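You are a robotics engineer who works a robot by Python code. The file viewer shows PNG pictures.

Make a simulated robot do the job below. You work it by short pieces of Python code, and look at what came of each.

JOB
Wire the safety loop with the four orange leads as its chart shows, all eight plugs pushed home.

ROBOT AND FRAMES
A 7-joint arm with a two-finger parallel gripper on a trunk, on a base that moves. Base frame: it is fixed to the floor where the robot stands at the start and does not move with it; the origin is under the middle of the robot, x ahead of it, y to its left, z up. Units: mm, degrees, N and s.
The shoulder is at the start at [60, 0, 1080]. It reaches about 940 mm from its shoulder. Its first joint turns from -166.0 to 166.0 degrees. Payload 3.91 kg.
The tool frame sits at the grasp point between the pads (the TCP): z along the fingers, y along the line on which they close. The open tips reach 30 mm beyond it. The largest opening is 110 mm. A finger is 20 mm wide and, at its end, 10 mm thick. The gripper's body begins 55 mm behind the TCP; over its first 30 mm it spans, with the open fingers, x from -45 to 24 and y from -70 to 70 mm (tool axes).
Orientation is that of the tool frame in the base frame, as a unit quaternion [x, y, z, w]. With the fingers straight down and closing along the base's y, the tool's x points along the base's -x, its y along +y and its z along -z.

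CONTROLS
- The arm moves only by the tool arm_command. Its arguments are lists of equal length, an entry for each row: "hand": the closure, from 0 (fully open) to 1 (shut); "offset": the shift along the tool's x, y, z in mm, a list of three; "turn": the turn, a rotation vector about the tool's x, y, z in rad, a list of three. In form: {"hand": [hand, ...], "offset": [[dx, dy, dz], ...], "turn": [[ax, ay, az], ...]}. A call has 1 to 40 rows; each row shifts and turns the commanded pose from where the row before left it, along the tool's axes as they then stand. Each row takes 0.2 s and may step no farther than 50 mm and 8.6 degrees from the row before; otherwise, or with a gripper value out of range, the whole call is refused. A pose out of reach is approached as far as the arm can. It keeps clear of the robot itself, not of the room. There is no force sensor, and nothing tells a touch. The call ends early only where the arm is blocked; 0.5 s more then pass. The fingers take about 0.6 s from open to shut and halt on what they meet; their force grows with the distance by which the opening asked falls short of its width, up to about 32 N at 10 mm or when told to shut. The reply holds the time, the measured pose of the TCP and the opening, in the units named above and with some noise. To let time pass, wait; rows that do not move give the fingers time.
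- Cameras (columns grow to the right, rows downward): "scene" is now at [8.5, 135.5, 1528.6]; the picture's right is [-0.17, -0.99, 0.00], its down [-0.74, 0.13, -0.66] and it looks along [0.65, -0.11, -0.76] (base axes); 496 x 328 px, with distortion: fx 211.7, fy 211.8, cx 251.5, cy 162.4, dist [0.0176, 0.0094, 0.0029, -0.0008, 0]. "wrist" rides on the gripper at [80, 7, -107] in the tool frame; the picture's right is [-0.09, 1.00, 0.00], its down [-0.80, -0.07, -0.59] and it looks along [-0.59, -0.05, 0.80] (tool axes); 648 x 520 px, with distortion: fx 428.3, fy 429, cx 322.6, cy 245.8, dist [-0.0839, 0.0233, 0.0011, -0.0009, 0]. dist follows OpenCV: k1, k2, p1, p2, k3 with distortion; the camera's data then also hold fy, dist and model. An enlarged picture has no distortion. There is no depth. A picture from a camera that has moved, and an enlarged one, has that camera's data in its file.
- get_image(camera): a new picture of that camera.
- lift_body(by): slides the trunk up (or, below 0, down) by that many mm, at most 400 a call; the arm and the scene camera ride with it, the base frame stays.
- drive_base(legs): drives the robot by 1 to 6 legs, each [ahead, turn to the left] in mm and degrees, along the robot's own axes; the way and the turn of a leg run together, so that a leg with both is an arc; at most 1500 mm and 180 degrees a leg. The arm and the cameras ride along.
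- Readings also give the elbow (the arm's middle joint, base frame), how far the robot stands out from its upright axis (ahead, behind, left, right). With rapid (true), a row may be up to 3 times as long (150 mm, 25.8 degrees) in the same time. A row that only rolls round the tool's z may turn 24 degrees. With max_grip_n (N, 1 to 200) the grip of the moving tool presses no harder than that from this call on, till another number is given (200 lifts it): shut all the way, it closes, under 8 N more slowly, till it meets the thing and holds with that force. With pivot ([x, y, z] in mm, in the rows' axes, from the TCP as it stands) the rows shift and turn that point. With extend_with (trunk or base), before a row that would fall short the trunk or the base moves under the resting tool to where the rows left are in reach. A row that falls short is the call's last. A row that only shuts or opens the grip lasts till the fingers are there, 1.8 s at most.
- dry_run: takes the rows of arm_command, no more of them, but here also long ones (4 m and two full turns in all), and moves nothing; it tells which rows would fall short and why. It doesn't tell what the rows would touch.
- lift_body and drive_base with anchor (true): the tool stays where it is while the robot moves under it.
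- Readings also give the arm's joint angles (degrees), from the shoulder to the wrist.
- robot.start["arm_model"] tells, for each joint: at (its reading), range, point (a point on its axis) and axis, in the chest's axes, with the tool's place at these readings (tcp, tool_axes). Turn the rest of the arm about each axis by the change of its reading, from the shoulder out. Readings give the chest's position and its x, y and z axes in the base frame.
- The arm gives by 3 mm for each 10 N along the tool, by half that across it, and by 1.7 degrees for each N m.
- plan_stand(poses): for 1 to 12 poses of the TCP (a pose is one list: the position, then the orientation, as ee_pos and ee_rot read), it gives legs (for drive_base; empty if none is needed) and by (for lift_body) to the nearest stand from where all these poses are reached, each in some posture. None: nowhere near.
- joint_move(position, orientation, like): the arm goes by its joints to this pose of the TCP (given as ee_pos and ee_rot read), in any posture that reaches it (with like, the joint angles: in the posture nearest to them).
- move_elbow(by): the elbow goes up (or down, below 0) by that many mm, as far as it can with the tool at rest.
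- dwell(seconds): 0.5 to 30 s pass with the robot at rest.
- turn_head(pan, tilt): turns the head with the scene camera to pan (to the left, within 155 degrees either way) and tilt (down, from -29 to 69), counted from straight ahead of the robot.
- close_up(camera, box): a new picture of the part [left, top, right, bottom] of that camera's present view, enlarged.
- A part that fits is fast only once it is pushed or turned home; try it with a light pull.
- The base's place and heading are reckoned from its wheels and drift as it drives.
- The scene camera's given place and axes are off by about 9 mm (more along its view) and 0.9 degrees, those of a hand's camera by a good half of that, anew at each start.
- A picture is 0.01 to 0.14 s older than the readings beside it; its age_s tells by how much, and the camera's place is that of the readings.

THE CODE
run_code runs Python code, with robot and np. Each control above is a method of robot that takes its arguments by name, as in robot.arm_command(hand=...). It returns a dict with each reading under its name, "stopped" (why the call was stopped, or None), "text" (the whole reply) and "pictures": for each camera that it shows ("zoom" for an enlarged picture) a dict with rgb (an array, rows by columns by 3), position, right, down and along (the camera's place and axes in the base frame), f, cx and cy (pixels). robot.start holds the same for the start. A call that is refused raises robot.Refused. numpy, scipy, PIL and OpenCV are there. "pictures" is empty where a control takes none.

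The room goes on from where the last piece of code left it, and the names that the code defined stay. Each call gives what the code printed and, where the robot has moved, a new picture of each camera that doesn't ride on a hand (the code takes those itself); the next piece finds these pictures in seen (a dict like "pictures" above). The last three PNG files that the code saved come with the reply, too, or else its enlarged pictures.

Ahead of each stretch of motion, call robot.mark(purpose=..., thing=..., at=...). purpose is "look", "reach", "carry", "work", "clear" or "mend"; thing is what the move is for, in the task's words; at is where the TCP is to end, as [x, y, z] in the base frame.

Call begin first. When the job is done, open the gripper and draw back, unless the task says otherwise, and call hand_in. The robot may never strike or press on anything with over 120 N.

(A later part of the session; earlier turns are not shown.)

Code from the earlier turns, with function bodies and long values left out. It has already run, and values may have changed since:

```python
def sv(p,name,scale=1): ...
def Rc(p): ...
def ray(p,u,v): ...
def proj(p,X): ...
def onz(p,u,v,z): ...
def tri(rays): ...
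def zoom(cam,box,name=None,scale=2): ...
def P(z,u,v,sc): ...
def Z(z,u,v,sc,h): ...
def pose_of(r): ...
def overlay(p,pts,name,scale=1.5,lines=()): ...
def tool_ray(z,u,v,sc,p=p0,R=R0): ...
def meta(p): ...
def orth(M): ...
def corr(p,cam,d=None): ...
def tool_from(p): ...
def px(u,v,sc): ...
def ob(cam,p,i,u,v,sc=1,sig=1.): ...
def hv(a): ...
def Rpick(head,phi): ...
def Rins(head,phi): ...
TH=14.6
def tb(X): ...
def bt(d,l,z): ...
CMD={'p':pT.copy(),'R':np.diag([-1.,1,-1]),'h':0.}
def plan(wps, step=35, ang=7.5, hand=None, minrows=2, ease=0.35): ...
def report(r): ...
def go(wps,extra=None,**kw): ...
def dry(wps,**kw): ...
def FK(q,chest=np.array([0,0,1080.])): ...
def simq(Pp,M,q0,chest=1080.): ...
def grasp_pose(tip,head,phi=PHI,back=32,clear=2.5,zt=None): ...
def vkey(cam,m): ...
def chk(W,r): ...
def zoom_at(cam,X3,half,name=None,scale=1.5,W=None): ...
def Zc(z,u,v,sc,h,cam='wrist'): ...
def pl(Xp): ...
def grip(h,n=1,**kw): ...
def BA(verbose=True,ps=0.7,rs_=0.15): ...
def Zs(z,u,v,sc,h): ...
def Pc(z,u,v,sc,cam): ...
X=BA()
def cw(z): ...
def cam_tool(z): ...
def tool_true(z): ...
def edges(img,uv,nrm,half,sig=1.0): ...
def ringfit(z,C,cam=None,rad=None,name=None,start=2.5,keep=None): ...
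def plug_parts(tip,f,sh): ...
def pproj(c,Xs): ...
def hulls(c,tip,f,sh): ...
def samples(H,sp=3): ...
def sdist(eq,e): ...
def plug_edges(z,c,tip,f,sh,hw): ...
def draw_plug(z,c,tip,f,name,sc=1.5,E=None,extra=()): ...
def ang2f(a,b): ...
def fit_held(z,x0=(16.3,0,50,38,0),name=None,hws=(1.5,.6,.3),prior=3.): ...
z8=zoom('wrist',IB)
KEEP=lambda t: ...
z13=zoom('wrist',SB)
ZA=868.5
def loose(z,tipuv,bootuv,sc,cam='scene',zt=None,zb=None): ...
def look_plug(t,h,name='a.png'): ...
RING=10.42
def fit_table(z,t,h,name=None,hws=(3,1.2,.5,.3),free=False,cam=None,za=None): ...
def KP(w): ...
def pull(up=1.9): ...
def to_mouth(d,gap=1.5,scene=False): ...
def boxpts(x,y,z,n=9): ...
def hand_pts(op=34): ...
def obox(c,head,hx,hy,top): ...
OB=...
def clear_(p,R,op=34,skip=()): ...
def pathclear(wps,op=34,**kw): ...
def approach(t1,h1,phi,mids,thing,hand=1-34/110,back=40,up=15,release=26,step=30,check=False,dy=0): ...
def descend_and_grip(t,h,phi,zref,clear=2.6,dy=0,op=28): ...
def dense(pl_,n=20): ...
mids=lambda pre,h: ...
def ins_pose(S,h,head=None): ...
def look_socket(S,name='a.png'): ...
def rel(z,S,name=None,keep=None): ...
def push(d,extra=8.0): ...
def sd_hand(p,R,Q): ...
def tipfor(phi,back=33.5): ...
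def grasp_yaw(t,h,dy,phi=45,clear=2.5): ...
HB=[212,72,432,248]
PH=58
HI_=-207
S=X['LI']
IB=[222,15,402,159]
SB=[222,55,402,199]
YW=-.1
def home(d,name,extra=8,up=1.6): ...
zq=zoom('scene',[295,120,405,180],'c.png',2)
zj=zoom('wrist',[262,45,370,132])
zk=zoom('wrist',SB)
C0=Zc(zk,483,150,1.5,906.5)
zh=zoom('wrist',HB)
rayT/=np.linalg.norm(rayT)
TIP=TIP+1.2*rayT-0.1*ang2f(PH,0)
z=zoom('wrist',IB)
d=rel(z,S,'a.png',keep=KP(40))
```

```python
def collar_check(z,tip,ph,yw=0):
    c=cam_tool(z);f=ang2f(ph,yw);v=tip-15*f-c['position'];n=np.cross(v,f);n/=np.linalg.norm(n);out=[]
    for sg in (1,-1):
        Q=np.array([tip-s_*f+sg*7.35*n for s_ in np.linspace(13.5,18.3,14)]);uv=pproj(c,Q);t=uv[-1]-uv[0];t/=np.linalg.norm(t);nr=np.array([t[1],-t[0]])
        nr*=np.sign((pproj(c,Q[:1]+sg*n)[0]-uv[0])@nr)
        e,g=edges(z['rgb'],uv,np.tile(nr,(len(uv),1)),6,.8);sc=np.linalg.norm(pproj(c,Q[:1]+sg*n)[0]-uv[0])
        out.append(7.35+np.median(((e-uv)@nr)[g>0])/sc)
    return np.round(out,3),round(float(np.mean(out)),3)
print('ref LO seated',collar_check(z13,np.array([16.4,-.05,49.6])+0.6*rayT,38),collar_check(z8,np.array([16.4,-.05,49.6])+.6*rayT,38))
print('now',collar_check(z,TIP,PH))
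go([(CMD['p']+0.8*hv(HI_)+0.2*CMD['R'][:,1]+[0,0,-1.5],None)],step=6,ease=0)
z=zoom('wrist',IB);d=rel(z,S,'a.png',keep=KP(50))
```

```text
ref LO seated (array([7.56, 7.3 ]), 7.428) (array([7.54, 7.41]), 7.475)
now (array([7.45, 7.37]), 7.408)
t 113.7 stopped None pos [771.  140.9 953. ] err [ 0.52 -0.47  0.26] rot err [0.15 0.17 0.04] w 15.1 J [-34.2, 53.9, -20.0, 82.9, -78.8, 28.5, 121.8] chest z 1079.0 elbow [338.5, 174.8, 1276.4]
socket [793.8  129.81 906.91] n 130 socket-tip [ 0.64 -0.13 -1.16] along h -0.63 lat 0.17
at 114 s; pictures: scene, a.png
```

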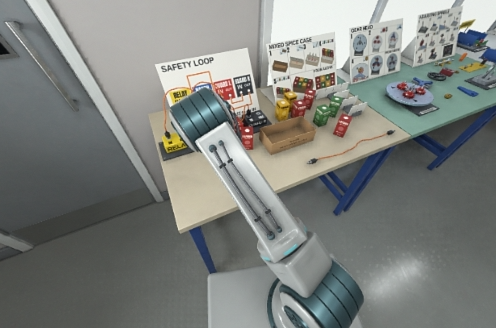

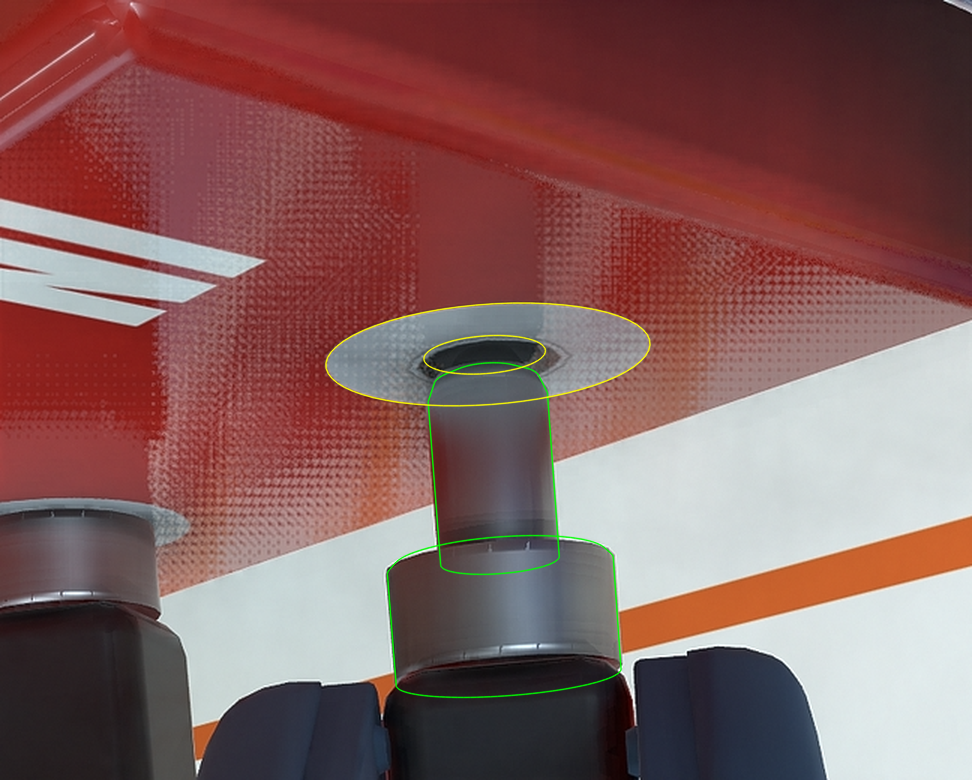

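```python
robot.mark(purpose='work',thing='push plug home in GUARD L IN',at=(CMD['p']+[0,0,-13]).tolist())
SEAT=CMD['p']+[0,0,d[2]-11.7]
go([(CMD['p']+[0,0,-6],None)],step=2,ease=0)
z=zoom('wrist',SB);d=rel(z,S,'a.png',keep=KP(85))
```

```text
t 114.6 stopped None pos [769.5 140.8 947.7] err [-0.98 -0.57  0.96] rot err [-0.1  -0.19  0.08] w 15.1 J [-34.6, 54.5, -20.6, 83.0, -79.7, 28.2, 123.3] chest z 1079.0 elbow [340.9, 176.5, 1270.7]
socket [792.41 130.88 907.43] n 94 socket-tip [ 0.51 -0.39  3.04] along h -0.63 lat -0.12
at 115 s; pictures: scene, a.png
```

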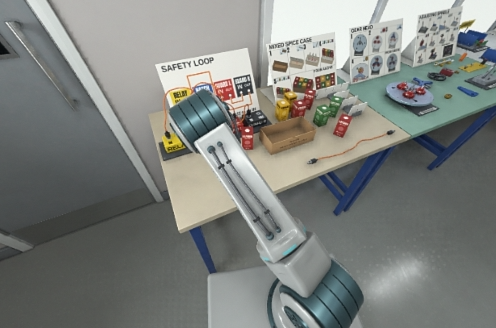

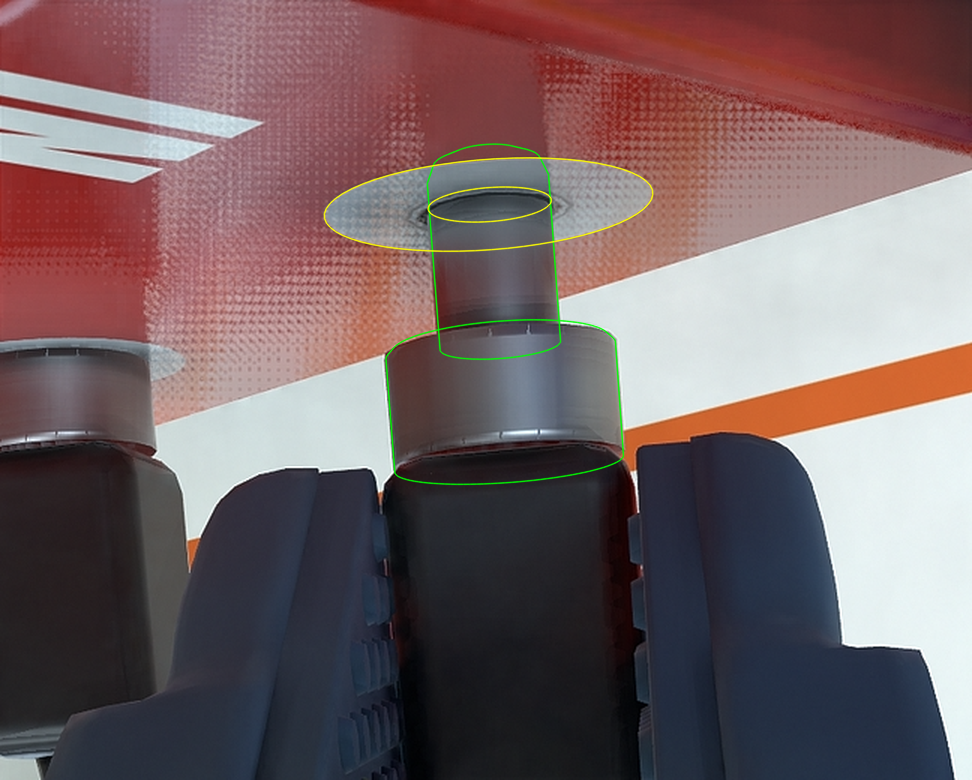

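```python
def finish(name,extra=7.5,up=1.4):
    go([(SEAT+[0,0,-extra]-0.42*extra*hv(HI_),None)],step=3.6,ease=0)
    z=zoom('wrist',SB);d=rel(z,S,keep=KP(85));sv(z,'b.png',1.5)
    if d[2]>11.1:
        robot.mark(purpose='work',thing='light pull on plug in '+name,at=(SEAT+[0,0,2]).tolist())
        d=pull(up)
    return d
d=finish('GUARD L IN')
W=robot.get_image(camera='wrist')['pictures']['wrist'];sv(W,'c.png',1.5)
```

```text
t 115.9 stopped None pos [769.6 141.  939.3] err [-3.68  1.06  6.92] rot err [-0.04 -0.63  0.03] w 15.1 J [-34.9, 55.9, -21.1, 82.5, -80.4, 28.1, 125.0] chest z 1079.8 elbow [342.8, 182.1, 1261.8]
socket [790.74 132.22 906.64] n 29 socket-tip [-1.89  2.12 10.76] along h 2.64 lat 1.02
at 116 s; pictures: scene, b.png, c.png
```

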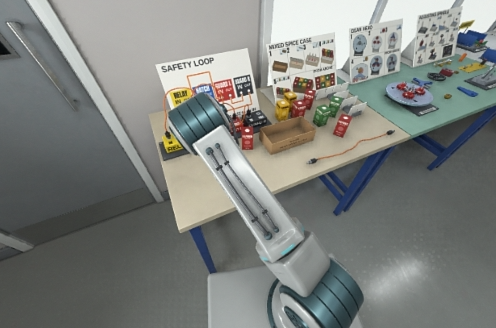

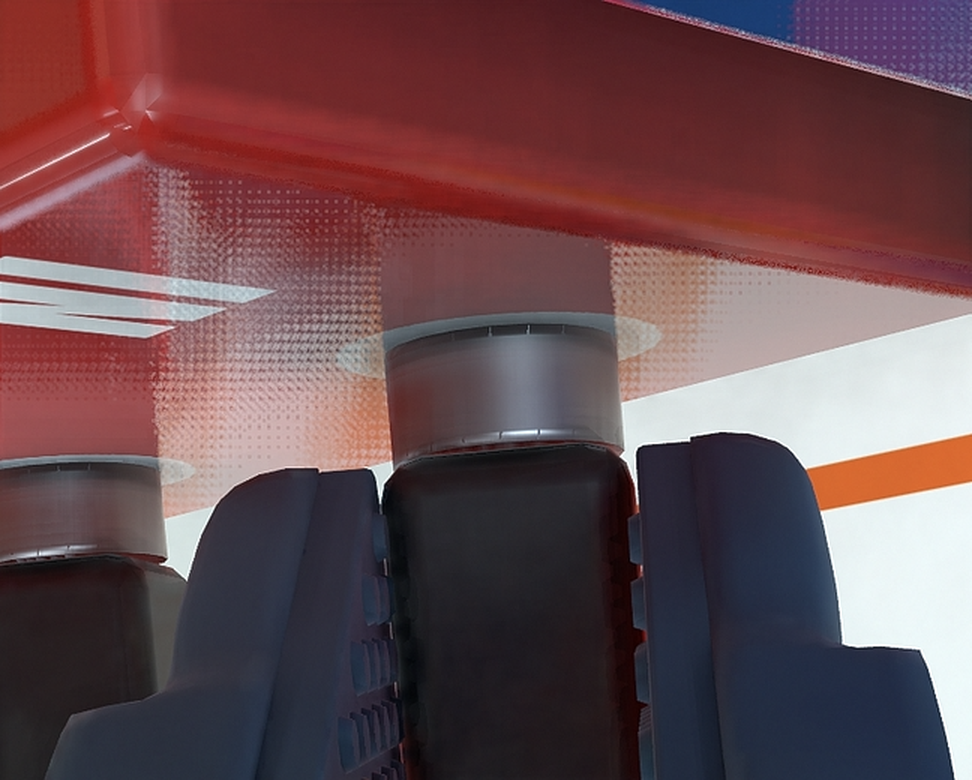

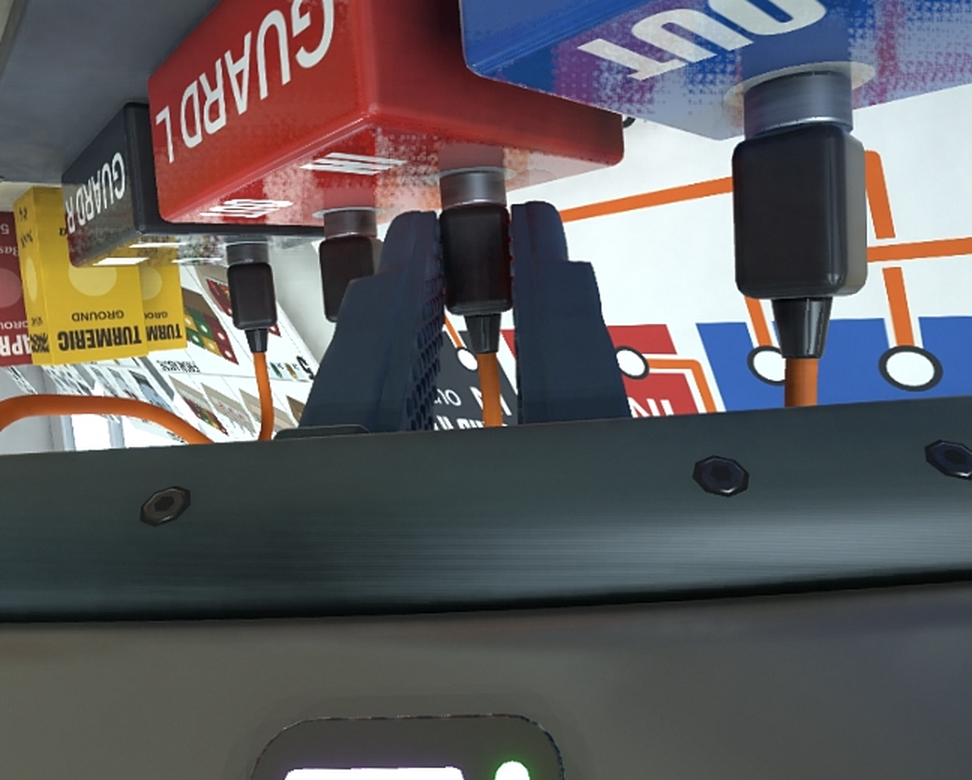

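```python
z_before=zoom('wrist',SB)
robot.mark(purpose='work',thing='light pull on plug in GUARD L IN',at=(SEAT+[0,0,1.5]).tolist())
d=pull(1.4)
t1,h1=loose(zq,(108,444),(204,409),2);h1-=360
print(Zs(zq,900,151,2,ZA),Zs(zq,828,177,2,ZA),Zs(zq,600,237,2,863))
```

```text
t 116.5 stopped None pos [769.9 140.9 939.6] err [-0.04 -0.74 -1.74] rot err [-0.06  0.17 -0.09] w 15.1 J [-34.8, 55.3, -20.8, 82.9, -79.8, 28.0, 124.0] chest z 1078.5 elbow [341.3, 177.1, 1265.3]
socket [792.63 131.4  906.28] n 32 socket-tip [ 0.54  0.24 10.02] along h -0.38 lat 0.44
tip [ 532.48 -187.65  868.5 ] [ 467.99 -315.81  868.5 ] len 52.8 head 105.3 table 90.7
[ 476.82 -815.77  868.5 ] [ 476.27 -764.04  868.5 ] [ 490.99 -627.52  863.  ]
at 117 s; pictures: scene, a.png
```

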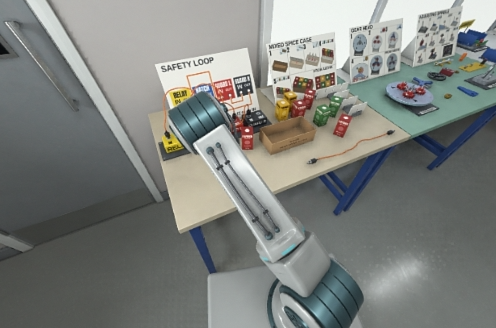

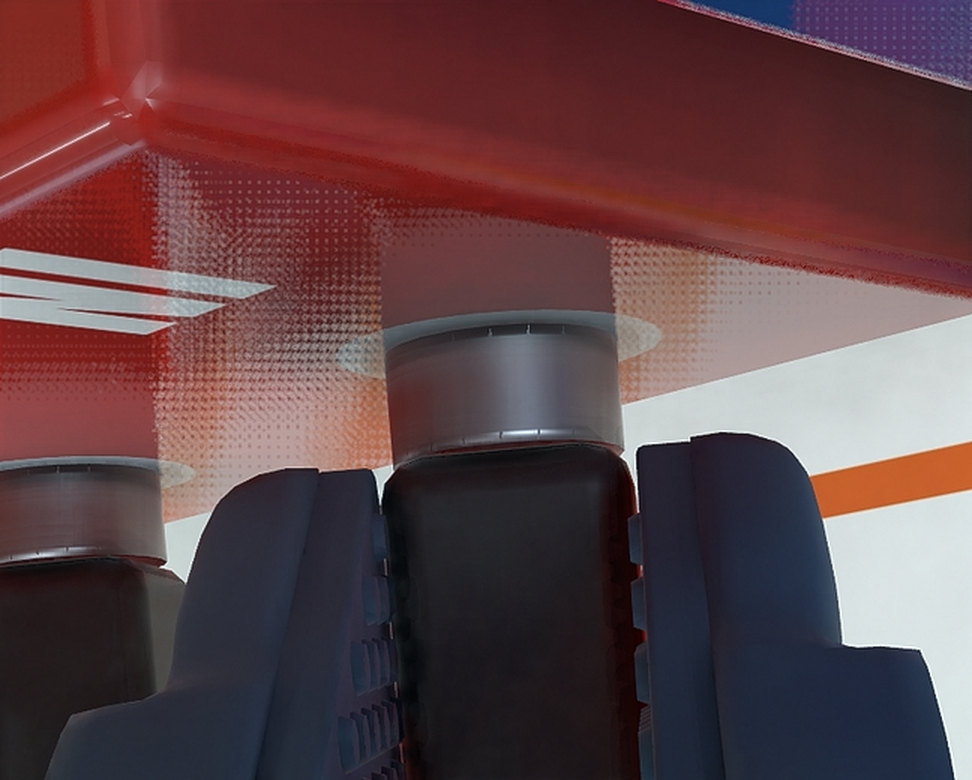

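```python
OB['paprika2']=obox(bt(572,-567,0),TH+35,25,25,950)
HB=[212,82,420,249];IB=[222,25,402,169];SB=[222,65,402,209]
def approach2(t1,h1,phi,pre_wps,thing,hand=1-34/110,release=26,step=32,check=False,dy=0):
    pg,Rg=grasp_yaw(t1,h1,dy,phi)
    pre=pg+np.array([0,0,45])-8*hv(h1+dy)
    wps=pre_wps(pre,h1+dy)+[(pre,Rg)]
    print('clear',pathclear(wps+[(pg,Rg)]))
    if check:
        dry(wps+[(pg,Rg)]);rows,Pp,M=plan(wps);print(simq(Pp,M,LAST['joint angles'])[::3]);return
    robot.mark(purpose='clear',thing='plug just pushed home',at=wps[0][0].tolist())
    grip(1-release/110)
    robot.mark(purpose='reach',thing=thing,at=pg.tolist())
    go(wps,step=step,ease=.6,hand=hand)
    return look_plug(t1,h1)
pw=lambda pre,h:[(CMD['p']+55*hv(HI_)+[0,0,14],CMD['R']),(bt(645,10,1000),Rpick(-213,132)),(bt(520,-170,1045),Rpick(-236,88)),(pre+[0,0,50]+25*hv(h),Rpick(h+5,56))]
approach2(t1,h1,45,pw,'',check=True)
```

```text
clear {'body-modules': 40.6, 'fing-modules': 9.9}
23 rows
every row is in reach
[[-34.74  55.38 -20.79  82.72 -79.74  28.07 123.94   0.  ]
 [-40.61  48.26 -20.65  93.24 -79.71  30.83 127.21   0.  ]
 [-36.49  34.46 -10.03 102.47 -60.94  36.93 110.21   0.  ]
 [-20.35  24.97   1.4  105.69 -34.84  41.05  88.74   0.  ]
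 [  3.31  20.88   7.11 105.22  -8.25  50.18  60.55   0.  ]
 [ 20.69  27.44   7.53  96.41   6.56  64.32  43.21   0.  ]
 [ 32.79  39.94   7.12  83.63  13.56  78.    34.92   0.  ]
 [ 39.07  53.2    7.83  71.51  18.97  88.47  34.11   0.  ]]
at 117 s; pictures: scene
```

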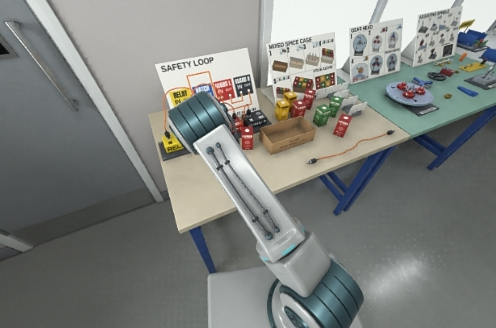

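```python
zp=approach2(t1,h1,45,pw,'left plug of fourth lead')
t2,h2=fit_table(zp,t1,h1,'a.png');print(t2-t1,h2-h1)
zL3=zoom('scene',[150,70,300,170],'b.png',2);
W=robot.get_image(camera='wrist')['pictures']['wrist'];sv(W,'c.png',1.5)
```

```text
clear {'body-modules': 40.6, 'fing-modules': 9.9}
t 117.1 stopped None pos [771.  139.6 940.4] err [ 1.06 -2.04 -0.94] rot err [ 0.02  0.05 -0.02] w 25.6 J [-34.6, 55.2, -20.7, 82.9, -79.7, 28.0, 123.9] chest z 1078.9 elbow [339.4, 179.3, 1268.1]
t 123.1 stopped None pos [ 546.2 -241.5  935.6] err [-0.73 -1.16 -0.68] rot err [ 0.09 -0.13  0.1 ] w 32.9 J [39.6, 57.7, 6.8, 67.8, 21.7, 91.1, 33.5] chest z 1078.9 elbow [328.3, -213.4, 1250.4]
mount [  79.26    7.64 -106.57] [ 0.03  0.01 -0.01] vs cmd [-0.06 -0.97 -1.3 ] [ 0.1  -0.11  0.13] FK [-0.64 -0.4  -1.3 ]
fit [ 532.57 -188.79 -254.07] n [59, 51, 38] med 0.45
[ 0.08 -1.14  0.  ] 0.6071691099707266
at 123 s; pictures: scene, a.png, b.png, c.png
```

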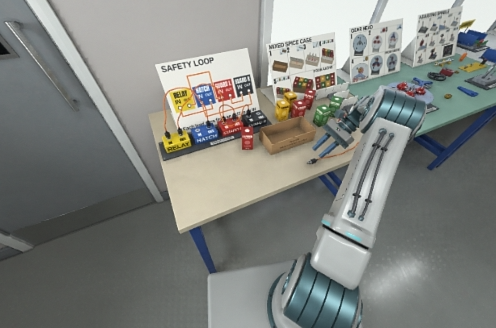

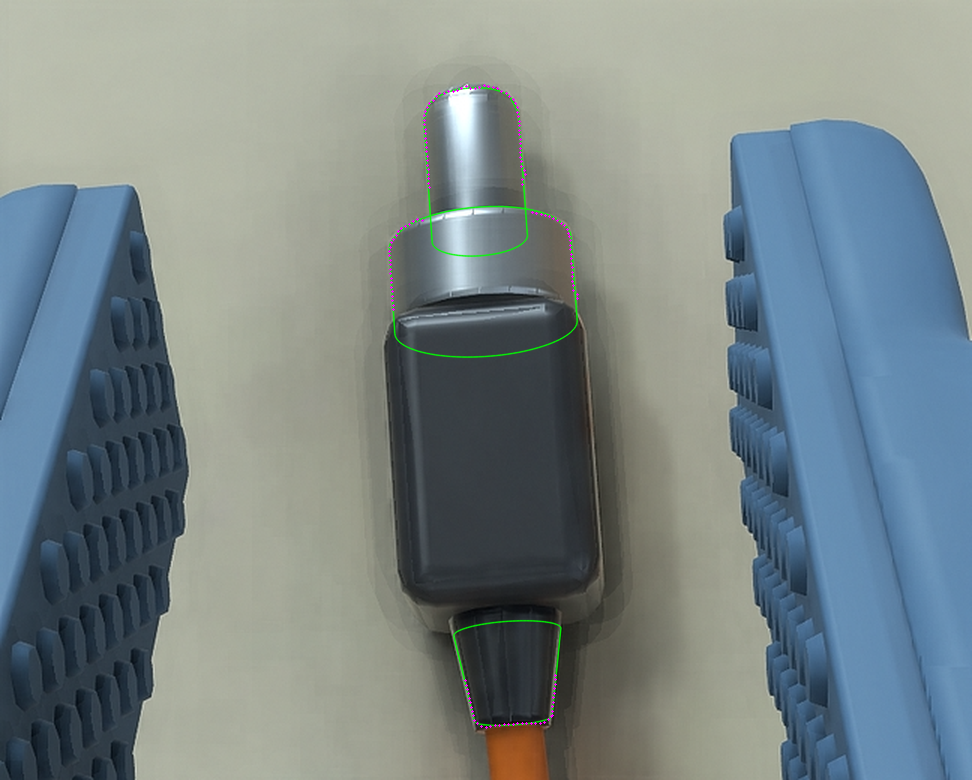

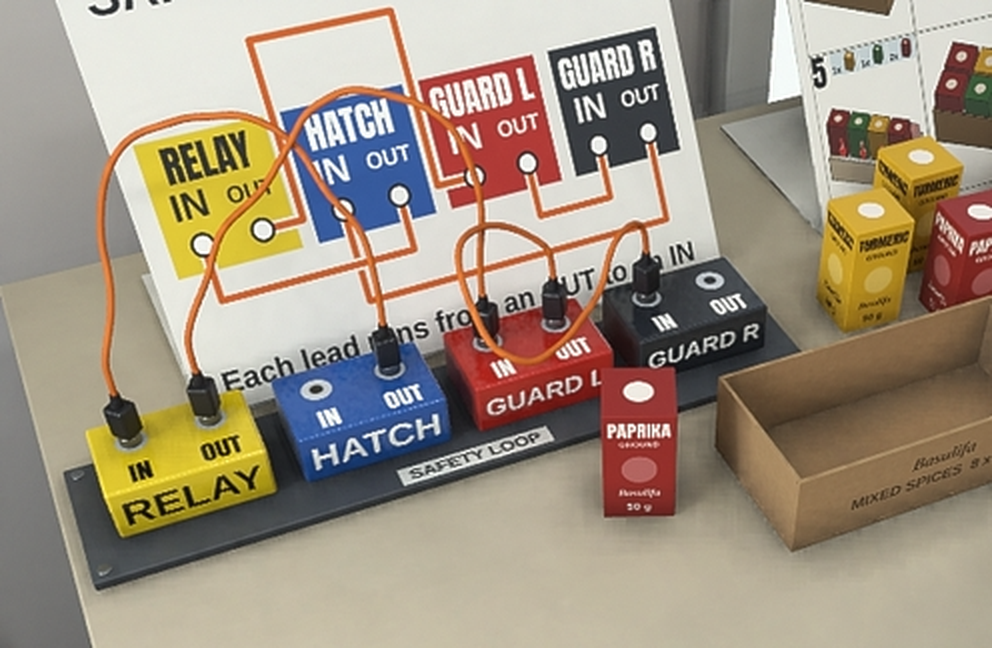

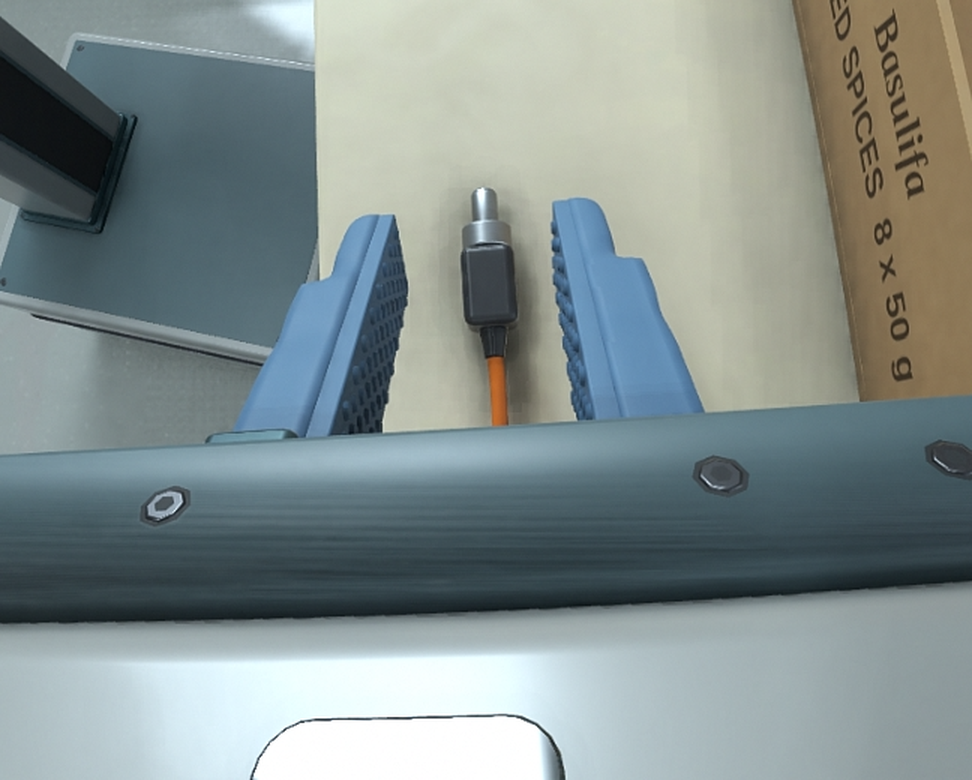

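```python
xb=descend_and_grip(t2,h2,45,zp)
if abs(xb[1])<3 and abs(xb[4])<4:
    r=grip(1.0);zc_=zoom('wrist',HB);xh=fit_held(zc_,(xb[0],0,xb[2],45,0),'a.png',hws=(1.2,.5,.3))
```

```text
grasp [ 545.69 -232.79  892.18] off [-0.4  -1.06 -0.99] {'body-carton': 44.0}
t 124.4 stopped None pos [ 544.8 -234.2  891.1] err [-0.89 -1.41 -1.08] rot err [ 0.01 -0.04 -0.11] w 28.5 J [39.0, 61.1, 6.5, 68.8, 21.4, 87.2, 31.8] chest z 1078.8 elbow [334.0, -215.6, 1227.2]
held [17.64  0.16 49.36 45.98  0.15] n [63, 56, 39] med 0.57
expected in tool [17.88 -0.26 50.55] axis over corner 5.852469125438795
t 125.0 stopped None pos [ 544.7 -234.2  891. ] err [-0.99 -1.41 -1.18] rot err [ 0.01 -0.04 -0.11] w 14.8 J [39.0, 61.2, 6.5, 68.8, 21.4, 87.2, 31.7] chest z 1078.8 elbow [334.4, -217.4, 1229.1]
held [17.55  0.07 49.24 46.15  0.09] n [63, 56, 39] med 0.45
at 125 s; pictures: scene, b.png, a.png
```

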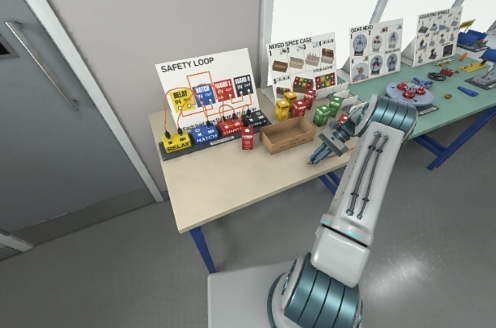

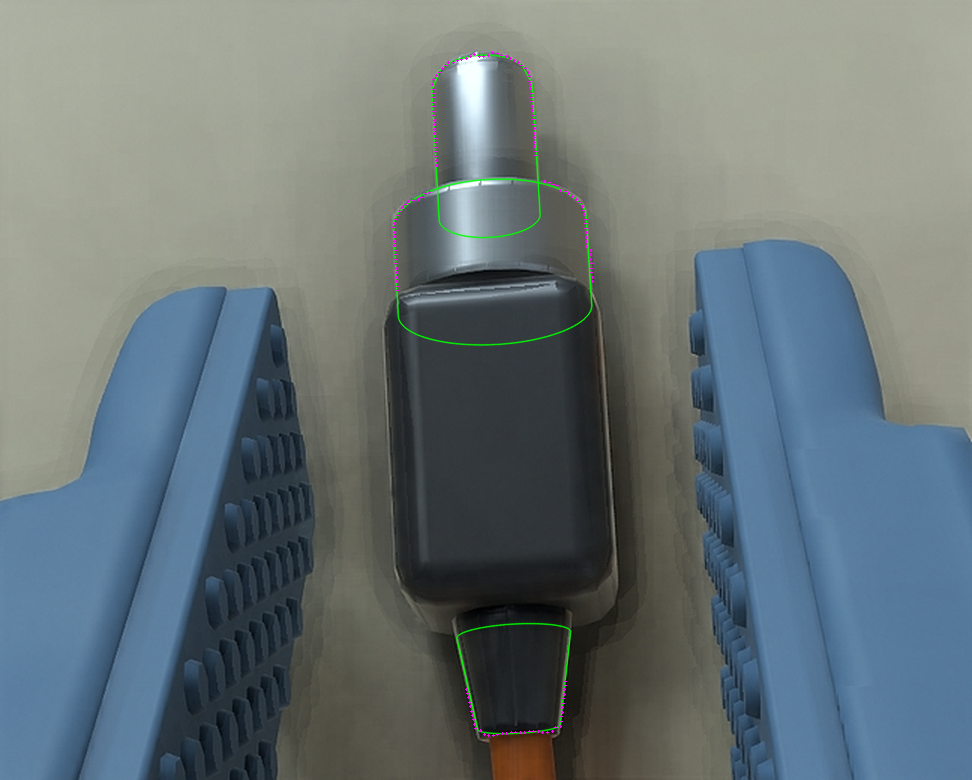

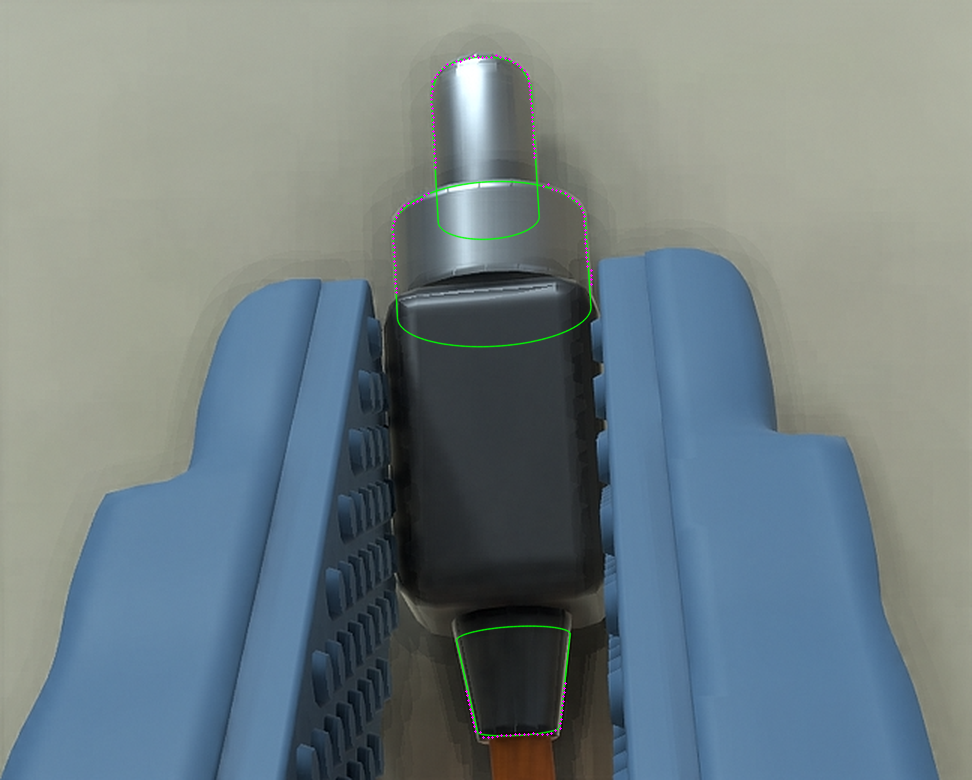

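```python
TIP=np.array([17.45,0.07,49.7]);PH=45.2;YW=0.1;HI_=-200;S=X['HI']
hov=ins_pose(S,14)
wps=[(bt(466,-310,962),Rpick(-254,52)),(bt(466,-140,1075),Rpick(-252,70)),(bt(482,90,1125),Rpick(-246,90)),(bt(580,285,1135),Rpick(-232,108)),(bt(675,215,1090),Rpick(-214,125))]
wps2=[(bt(735,100,1010),Rpick(-202,134)),hov]
print(pathclear(wps+wps2+[ins_pose(S,-12)],op=15))
dry(wps+wps2+[ins_pose(S,-20)])
robot.mark(purpose='carry',thing='left plug of fourth lead to HATCH IN',at=ins_pose(S,-12)[0].tolist())
r=go(wps,step=30,ease=.4)
W=robot.get_image(camera='wrist')['pictures']['wrist'];sv(W,'a.png',1.5)
zq=zoom('scene',[150,70,340,225],'c.png',2)
```

```text
{'body-carton': 44.0, 'fing-modules': 6.4}
40 rows
every row is in reach
t 132.5 stopped None pos [ 598.3  377.6 1089. ] err [-0.71 -0.6  -1.  ] rot err [0.27 0.13 0.06] w 14.8 J [-35.0, 43.1, 18.2, 67.2, -49.5, 73.1, 98.2] chest z 1079.2 elbow [286.9, 174.2, 1334.1]
at 133 s; pictures: scene, a.png, c.png
```

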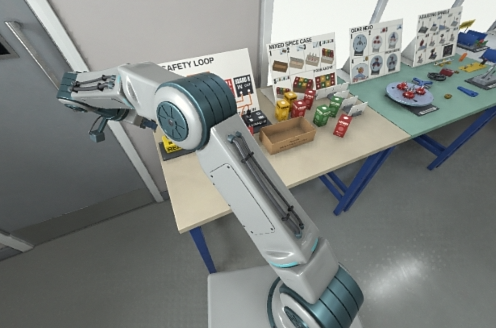

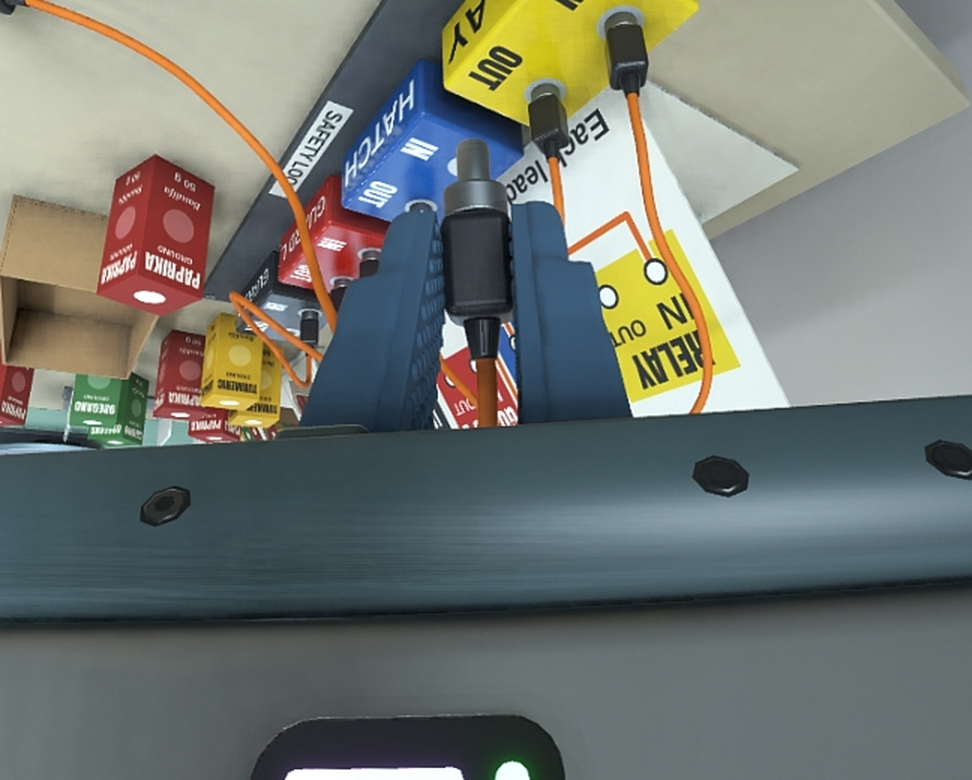

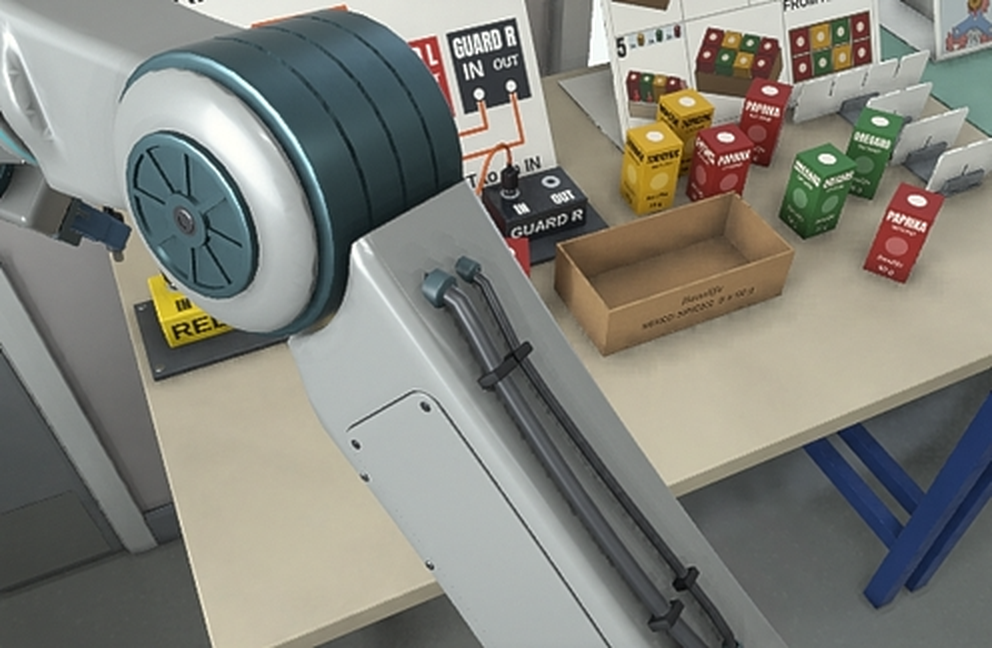

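```python
print('boot',tb(Zc(W,25,3,1.5,ZA)),[tb(Zc(W,180,75,1.5,h)).round(0) for h in (880,900)])
sc_curve=dense([(552,280),(548,252),(525,235),(490,225),(464,245),(461,285),(483,335),(528,361),(573,335),(600,280),(617,234),(638,224),(646,254)])
SR=[Pc(zL3,u,v,2,'scene') for u,v in sc_curve]
for uv in [(320,358),(290,337),(255,310),(232,297),(245,318),(275,352),(303,385)]:
    rw=Pc(W,*uv,1.5,'wrist');res=[tri([rw,r_]) for r_ in SR];e=np.array([r_[1][0] for r_ in res])
    loc=[i for i in range(1,len(e)-1) if e[i]<e[i-1] and e[i]<e[i+1] and e[i]<3.5]
    print(uv,[(round(i/21.7,1),tb(res[i][0]).round(0).tolist()) for i in loc])
```

```text
boot [572.8   2.  868.5] [array([645.,   5., 880.]), array([642.,  28., 900.])]
(320, 358) [(0.6, [782.0, -119.0, 976.0]), (4.7, [752.0, -47.0, 1003.0]), (9.5, [803.0, -169.0, 957.0]), (11.7, [817.0, -203.0, 944.0])]
(290, 337) [(5.4, [732.0, -44.0, 994.0]), (8.8, [767.0, -144.0, 954.0])]
(255, 310) [(6.1, [712.0, -51.0, 979.0]), (7.9, [730.0, -112.0, 952.0])]
(232, 297) [(6.9, [703.0, -71.0, 965.0]), (7.1, [705.0, -79.0, 961.0])]
(245, 318) [(6.1, [705.0, -48.0, 986.0]), (8.0, [724.0, -112.0, 959.0])]
(275, 352) [(5.3, [722.0, -41.0, 1007.0]), (8.9, [756.0, -142.0, 969.0])]
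(303, 385) [(1.4, [765.0, -106.0, 1003.0]), (4.4, [742.0, -46.0, 1022.0]), (10.1, [790.0, -172.0, 981.0]), (11.0, [797.0, -189.0, 976.0])]
at 133 s; pictures: none, as the robot has not moved
```

```python
r=go(wps2[:1],step=22,ease=.5)
W=robot.get_image(camera='wrist')['pictures']['wrist'];sv(W,'a.png',1.5)
zq=zoom('scene',[150,70,340,225],'c.png',2)
```

```text
t 134.7 stopped None pos [ 684.3  279.6 1008.2] err [-1.76 -2.44 -1.8 ] rot err [-0.08  0.2  -0.19] w 14.8 J [-27.6, 43.9, 10.2, 82.0, -65.3, 47.0, 99.6] chest z 1079.2 elbow [312.1, 139.8, 1329.1]
at 135 s; pictures: scene, a.png, c.png
```

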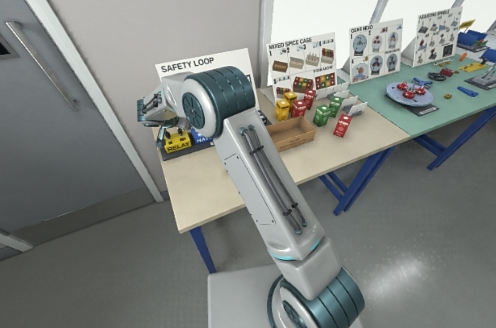

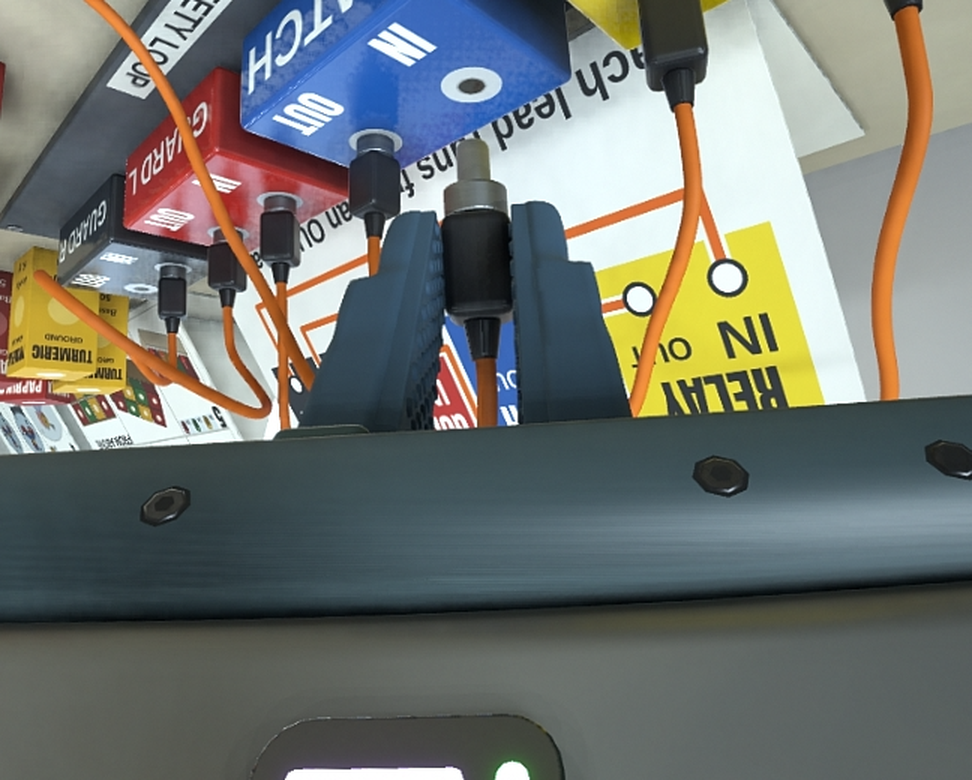

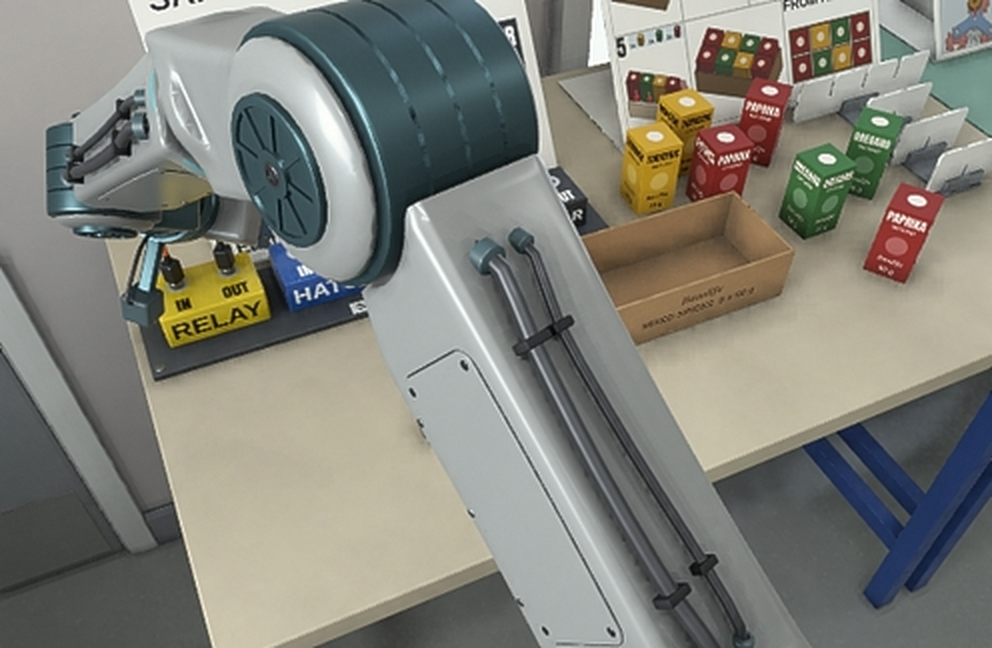

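```python
r=go([hov],step=18,ease=.7)
z,d,xh=look_socket(S)
print(collar_check(z,TIP,PH,YW))
W=robot.get_image(camera='wrist')['pictures']['wrist'];sv(W,'b.png',1.5)
zq=zoom('scene',[150,70,340,225],'c.png',2)
```

```text
t 136.1 stopped None pos [735.8 256.7 966.4] err [-1.84 -0.52 -1.27] rot err [ 0.13 -0.11 -0.19] w 14.8 J [-24.1, 51.0, 9.1, 76.2, -69.6, 41.9, 98.6] chest z 1078.6 elbow [347.2, 134.9, 1291.5]
held [18.34  0.15 48.02 46.34  0.18] n [64, 56, 40] med 0.4
socket [757.77 248.54 907.66] n 180 socket-tip [ -0.75   0.87 -11.31] along h 1.0 lat 0.58
(array([7.42, 7.44]), 7.429)
at 136 s; pictures: scene, a.png, b.png, c.png
```

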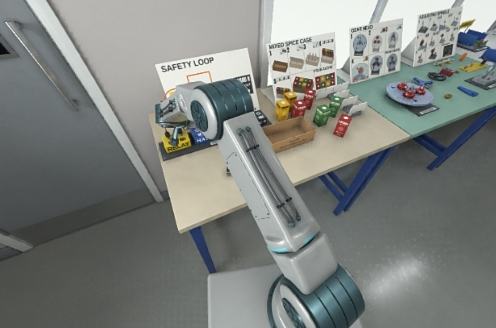

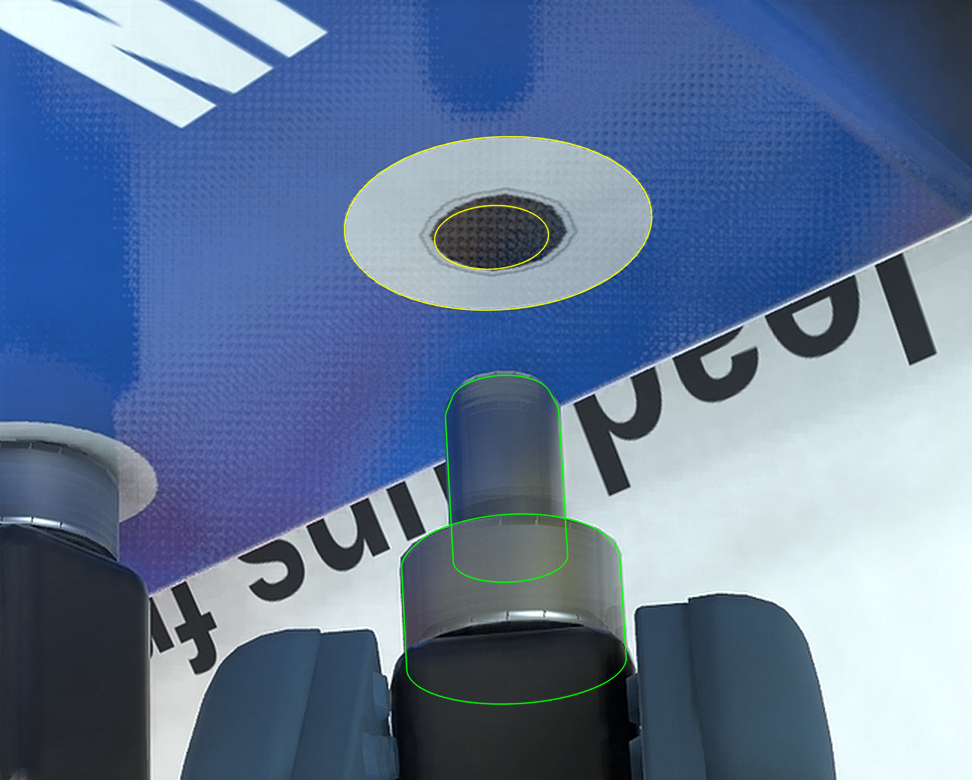

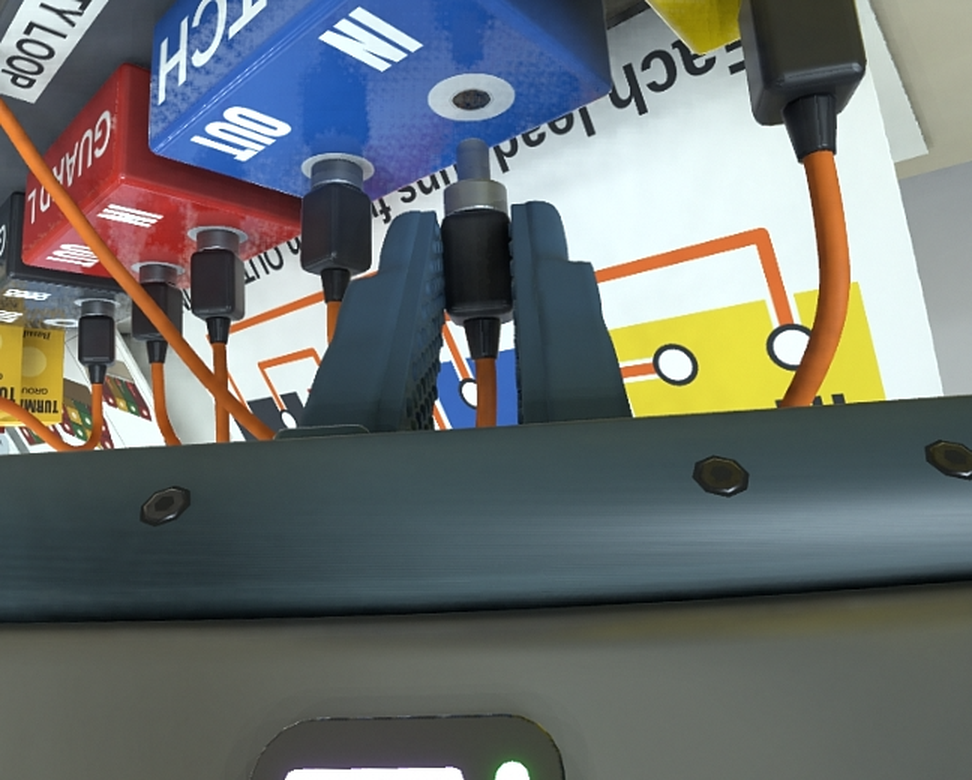

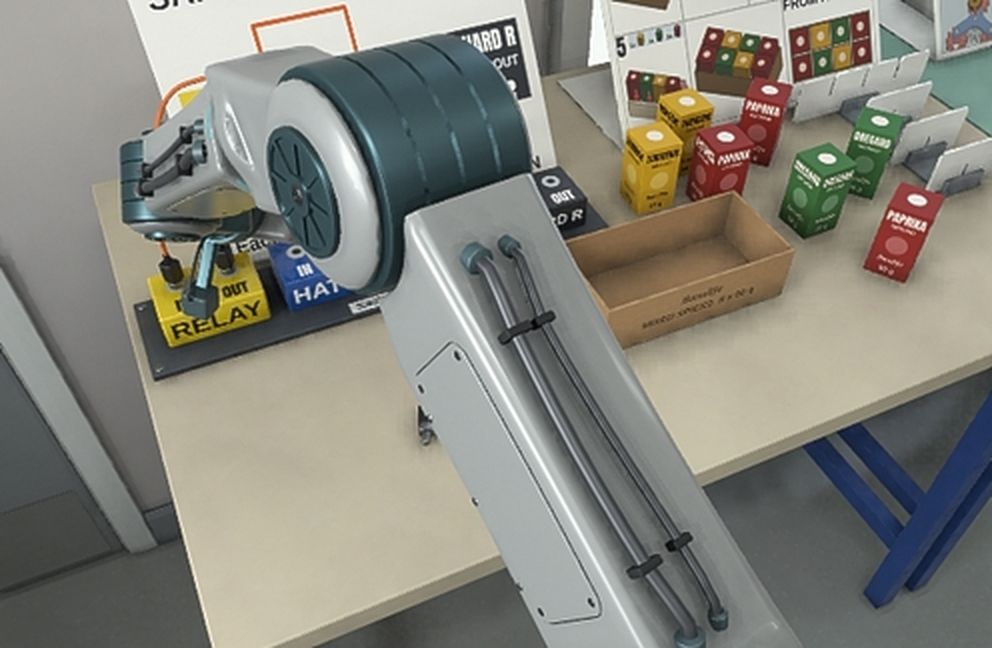

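```python
TIP=np.array([17.7,0.12,49.65]);d=rel(z,S)
d=d-(d@CMD['R'][:,1]+0.2)*CMD['R'][:,1]
d=to_mouth(d)
```

```text
socket [757.77 248.54 907.66] n 180 socket-tip [ -0.57   0.75 -11.16] along h 0.79 lat 0.53
t 136.8 stopped None pos [737.9 256.4 956.4] err [ 1.08 -0.88 -1.61] rot err [ 0.08 -0.1  -0.08] w 14.8 J [-24.5, 51.8, 8.5, 76.3, -70.3, 41.3, 99.8] chest z 1078.6 elbow [348.0, 138.6, 1283.9]
socket [757.08 250.   906.81] n 139 socket-tip [-0.51  0.06 -0.85] along h 0.5 lat -0.12
at 137 s; pictures: scene, a.png
```

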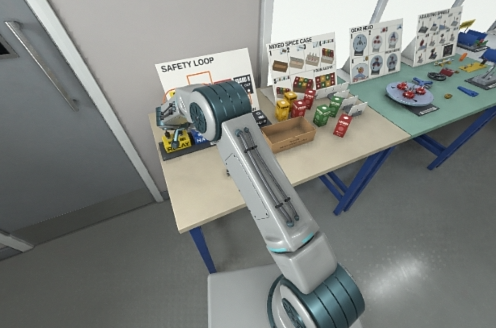

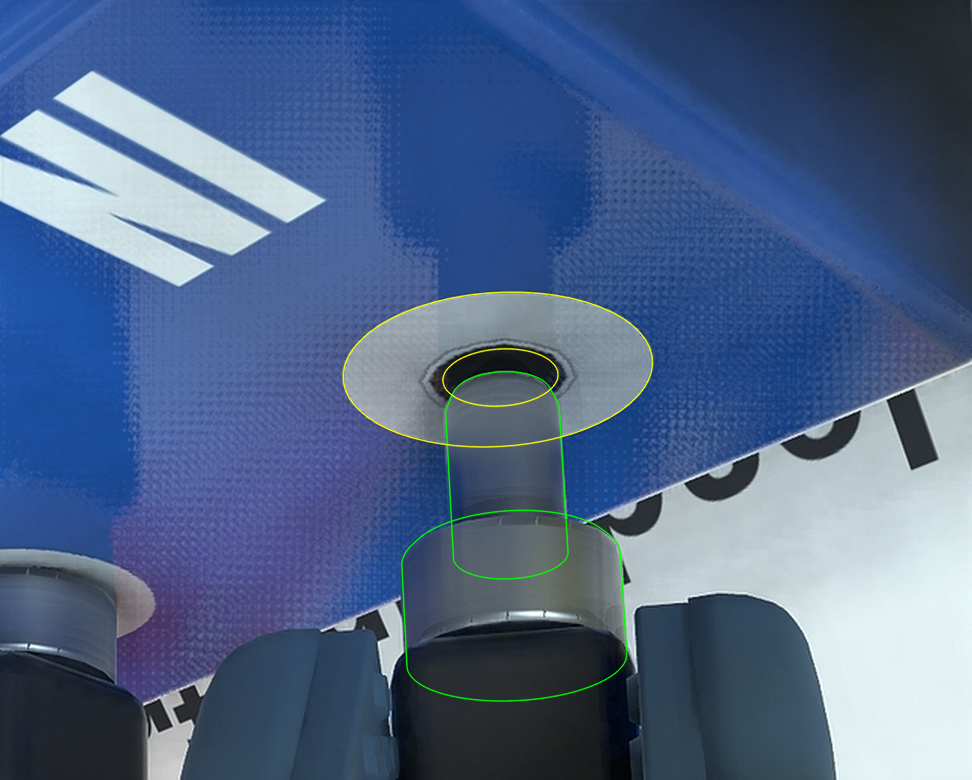

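```python
def start_in(d,name):
    global SEAT
    pA=CMD['p']+np.r_[0.7*d[:2],0];SEAT=pA+[0,0,d[2]-11.7]
    robot.mark(purpose='work',thing='push plug home in '+name,at=SEAT.tolist())
    go([(pA+[0,0,0.5*d[2]],None),(pA+[0,0,d[2]-5],None)],step=2.2,ease=0)
    z=zoom('wrist',SB);return rel(z,S,'c.png',keep=KP(80))
d=start_in(d,'HATCH IN')
if d[2]>2.0: d=finish('HATCH IN',extra=8,up=1.6)
```

```text
t 137.7 stopped None pos [734.7 256.4 953.1] err [-1.77 -0.92  0.95] rot err [ 0.34 -0.14 -0.1 ] w 14.8 J [-24.8, 52.0, 8.1, 76.7, -70.8, 40.7, 100.9] chest z 1078.6 elbow [351.0, 143.4, 1282.2]
socket [757.01 250.24 908.02] n 99 socket-tip [ 0.15 -0.08  2.82] along h -0.17 lat -0.03
t 138.9 stopped None pos [736.7 257.1 942.8] err [-2.93  0.93  5.35] rot err [ 0.04 -0.35 -0.09] w 14.8 J [-25.2, 53.2, 7.4, 76.3, -71.4, 40.3, 101.8] chest z 1080.1 elbow [354.0, 143.6, 1279.5]
socket [757.96 248.65 907.26] n 93 socket-tip [ 0.15 -0.17 12.13] along h -0.2 lat -0.13
t 139.6 stopped None pos [736.8 257.  943. ] err [ 0.89 -0.53 -3.08] rot err [ 0.27 -0.02  0.1 ] w 14.8 J [-25.1, 52.7, 7.5, 76.8, -71.1, 40.1, 101.5] chest z 1078.4 elbow [353.3, 142.0, 1279.8]
socket [758.31 247.77 907.54] n 95 socket-tip [ 0.29 -0.22 12.07] along h -0.35 lat -0.13
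at 140 s; pictures: scene, c.png, b.png, a.png
```

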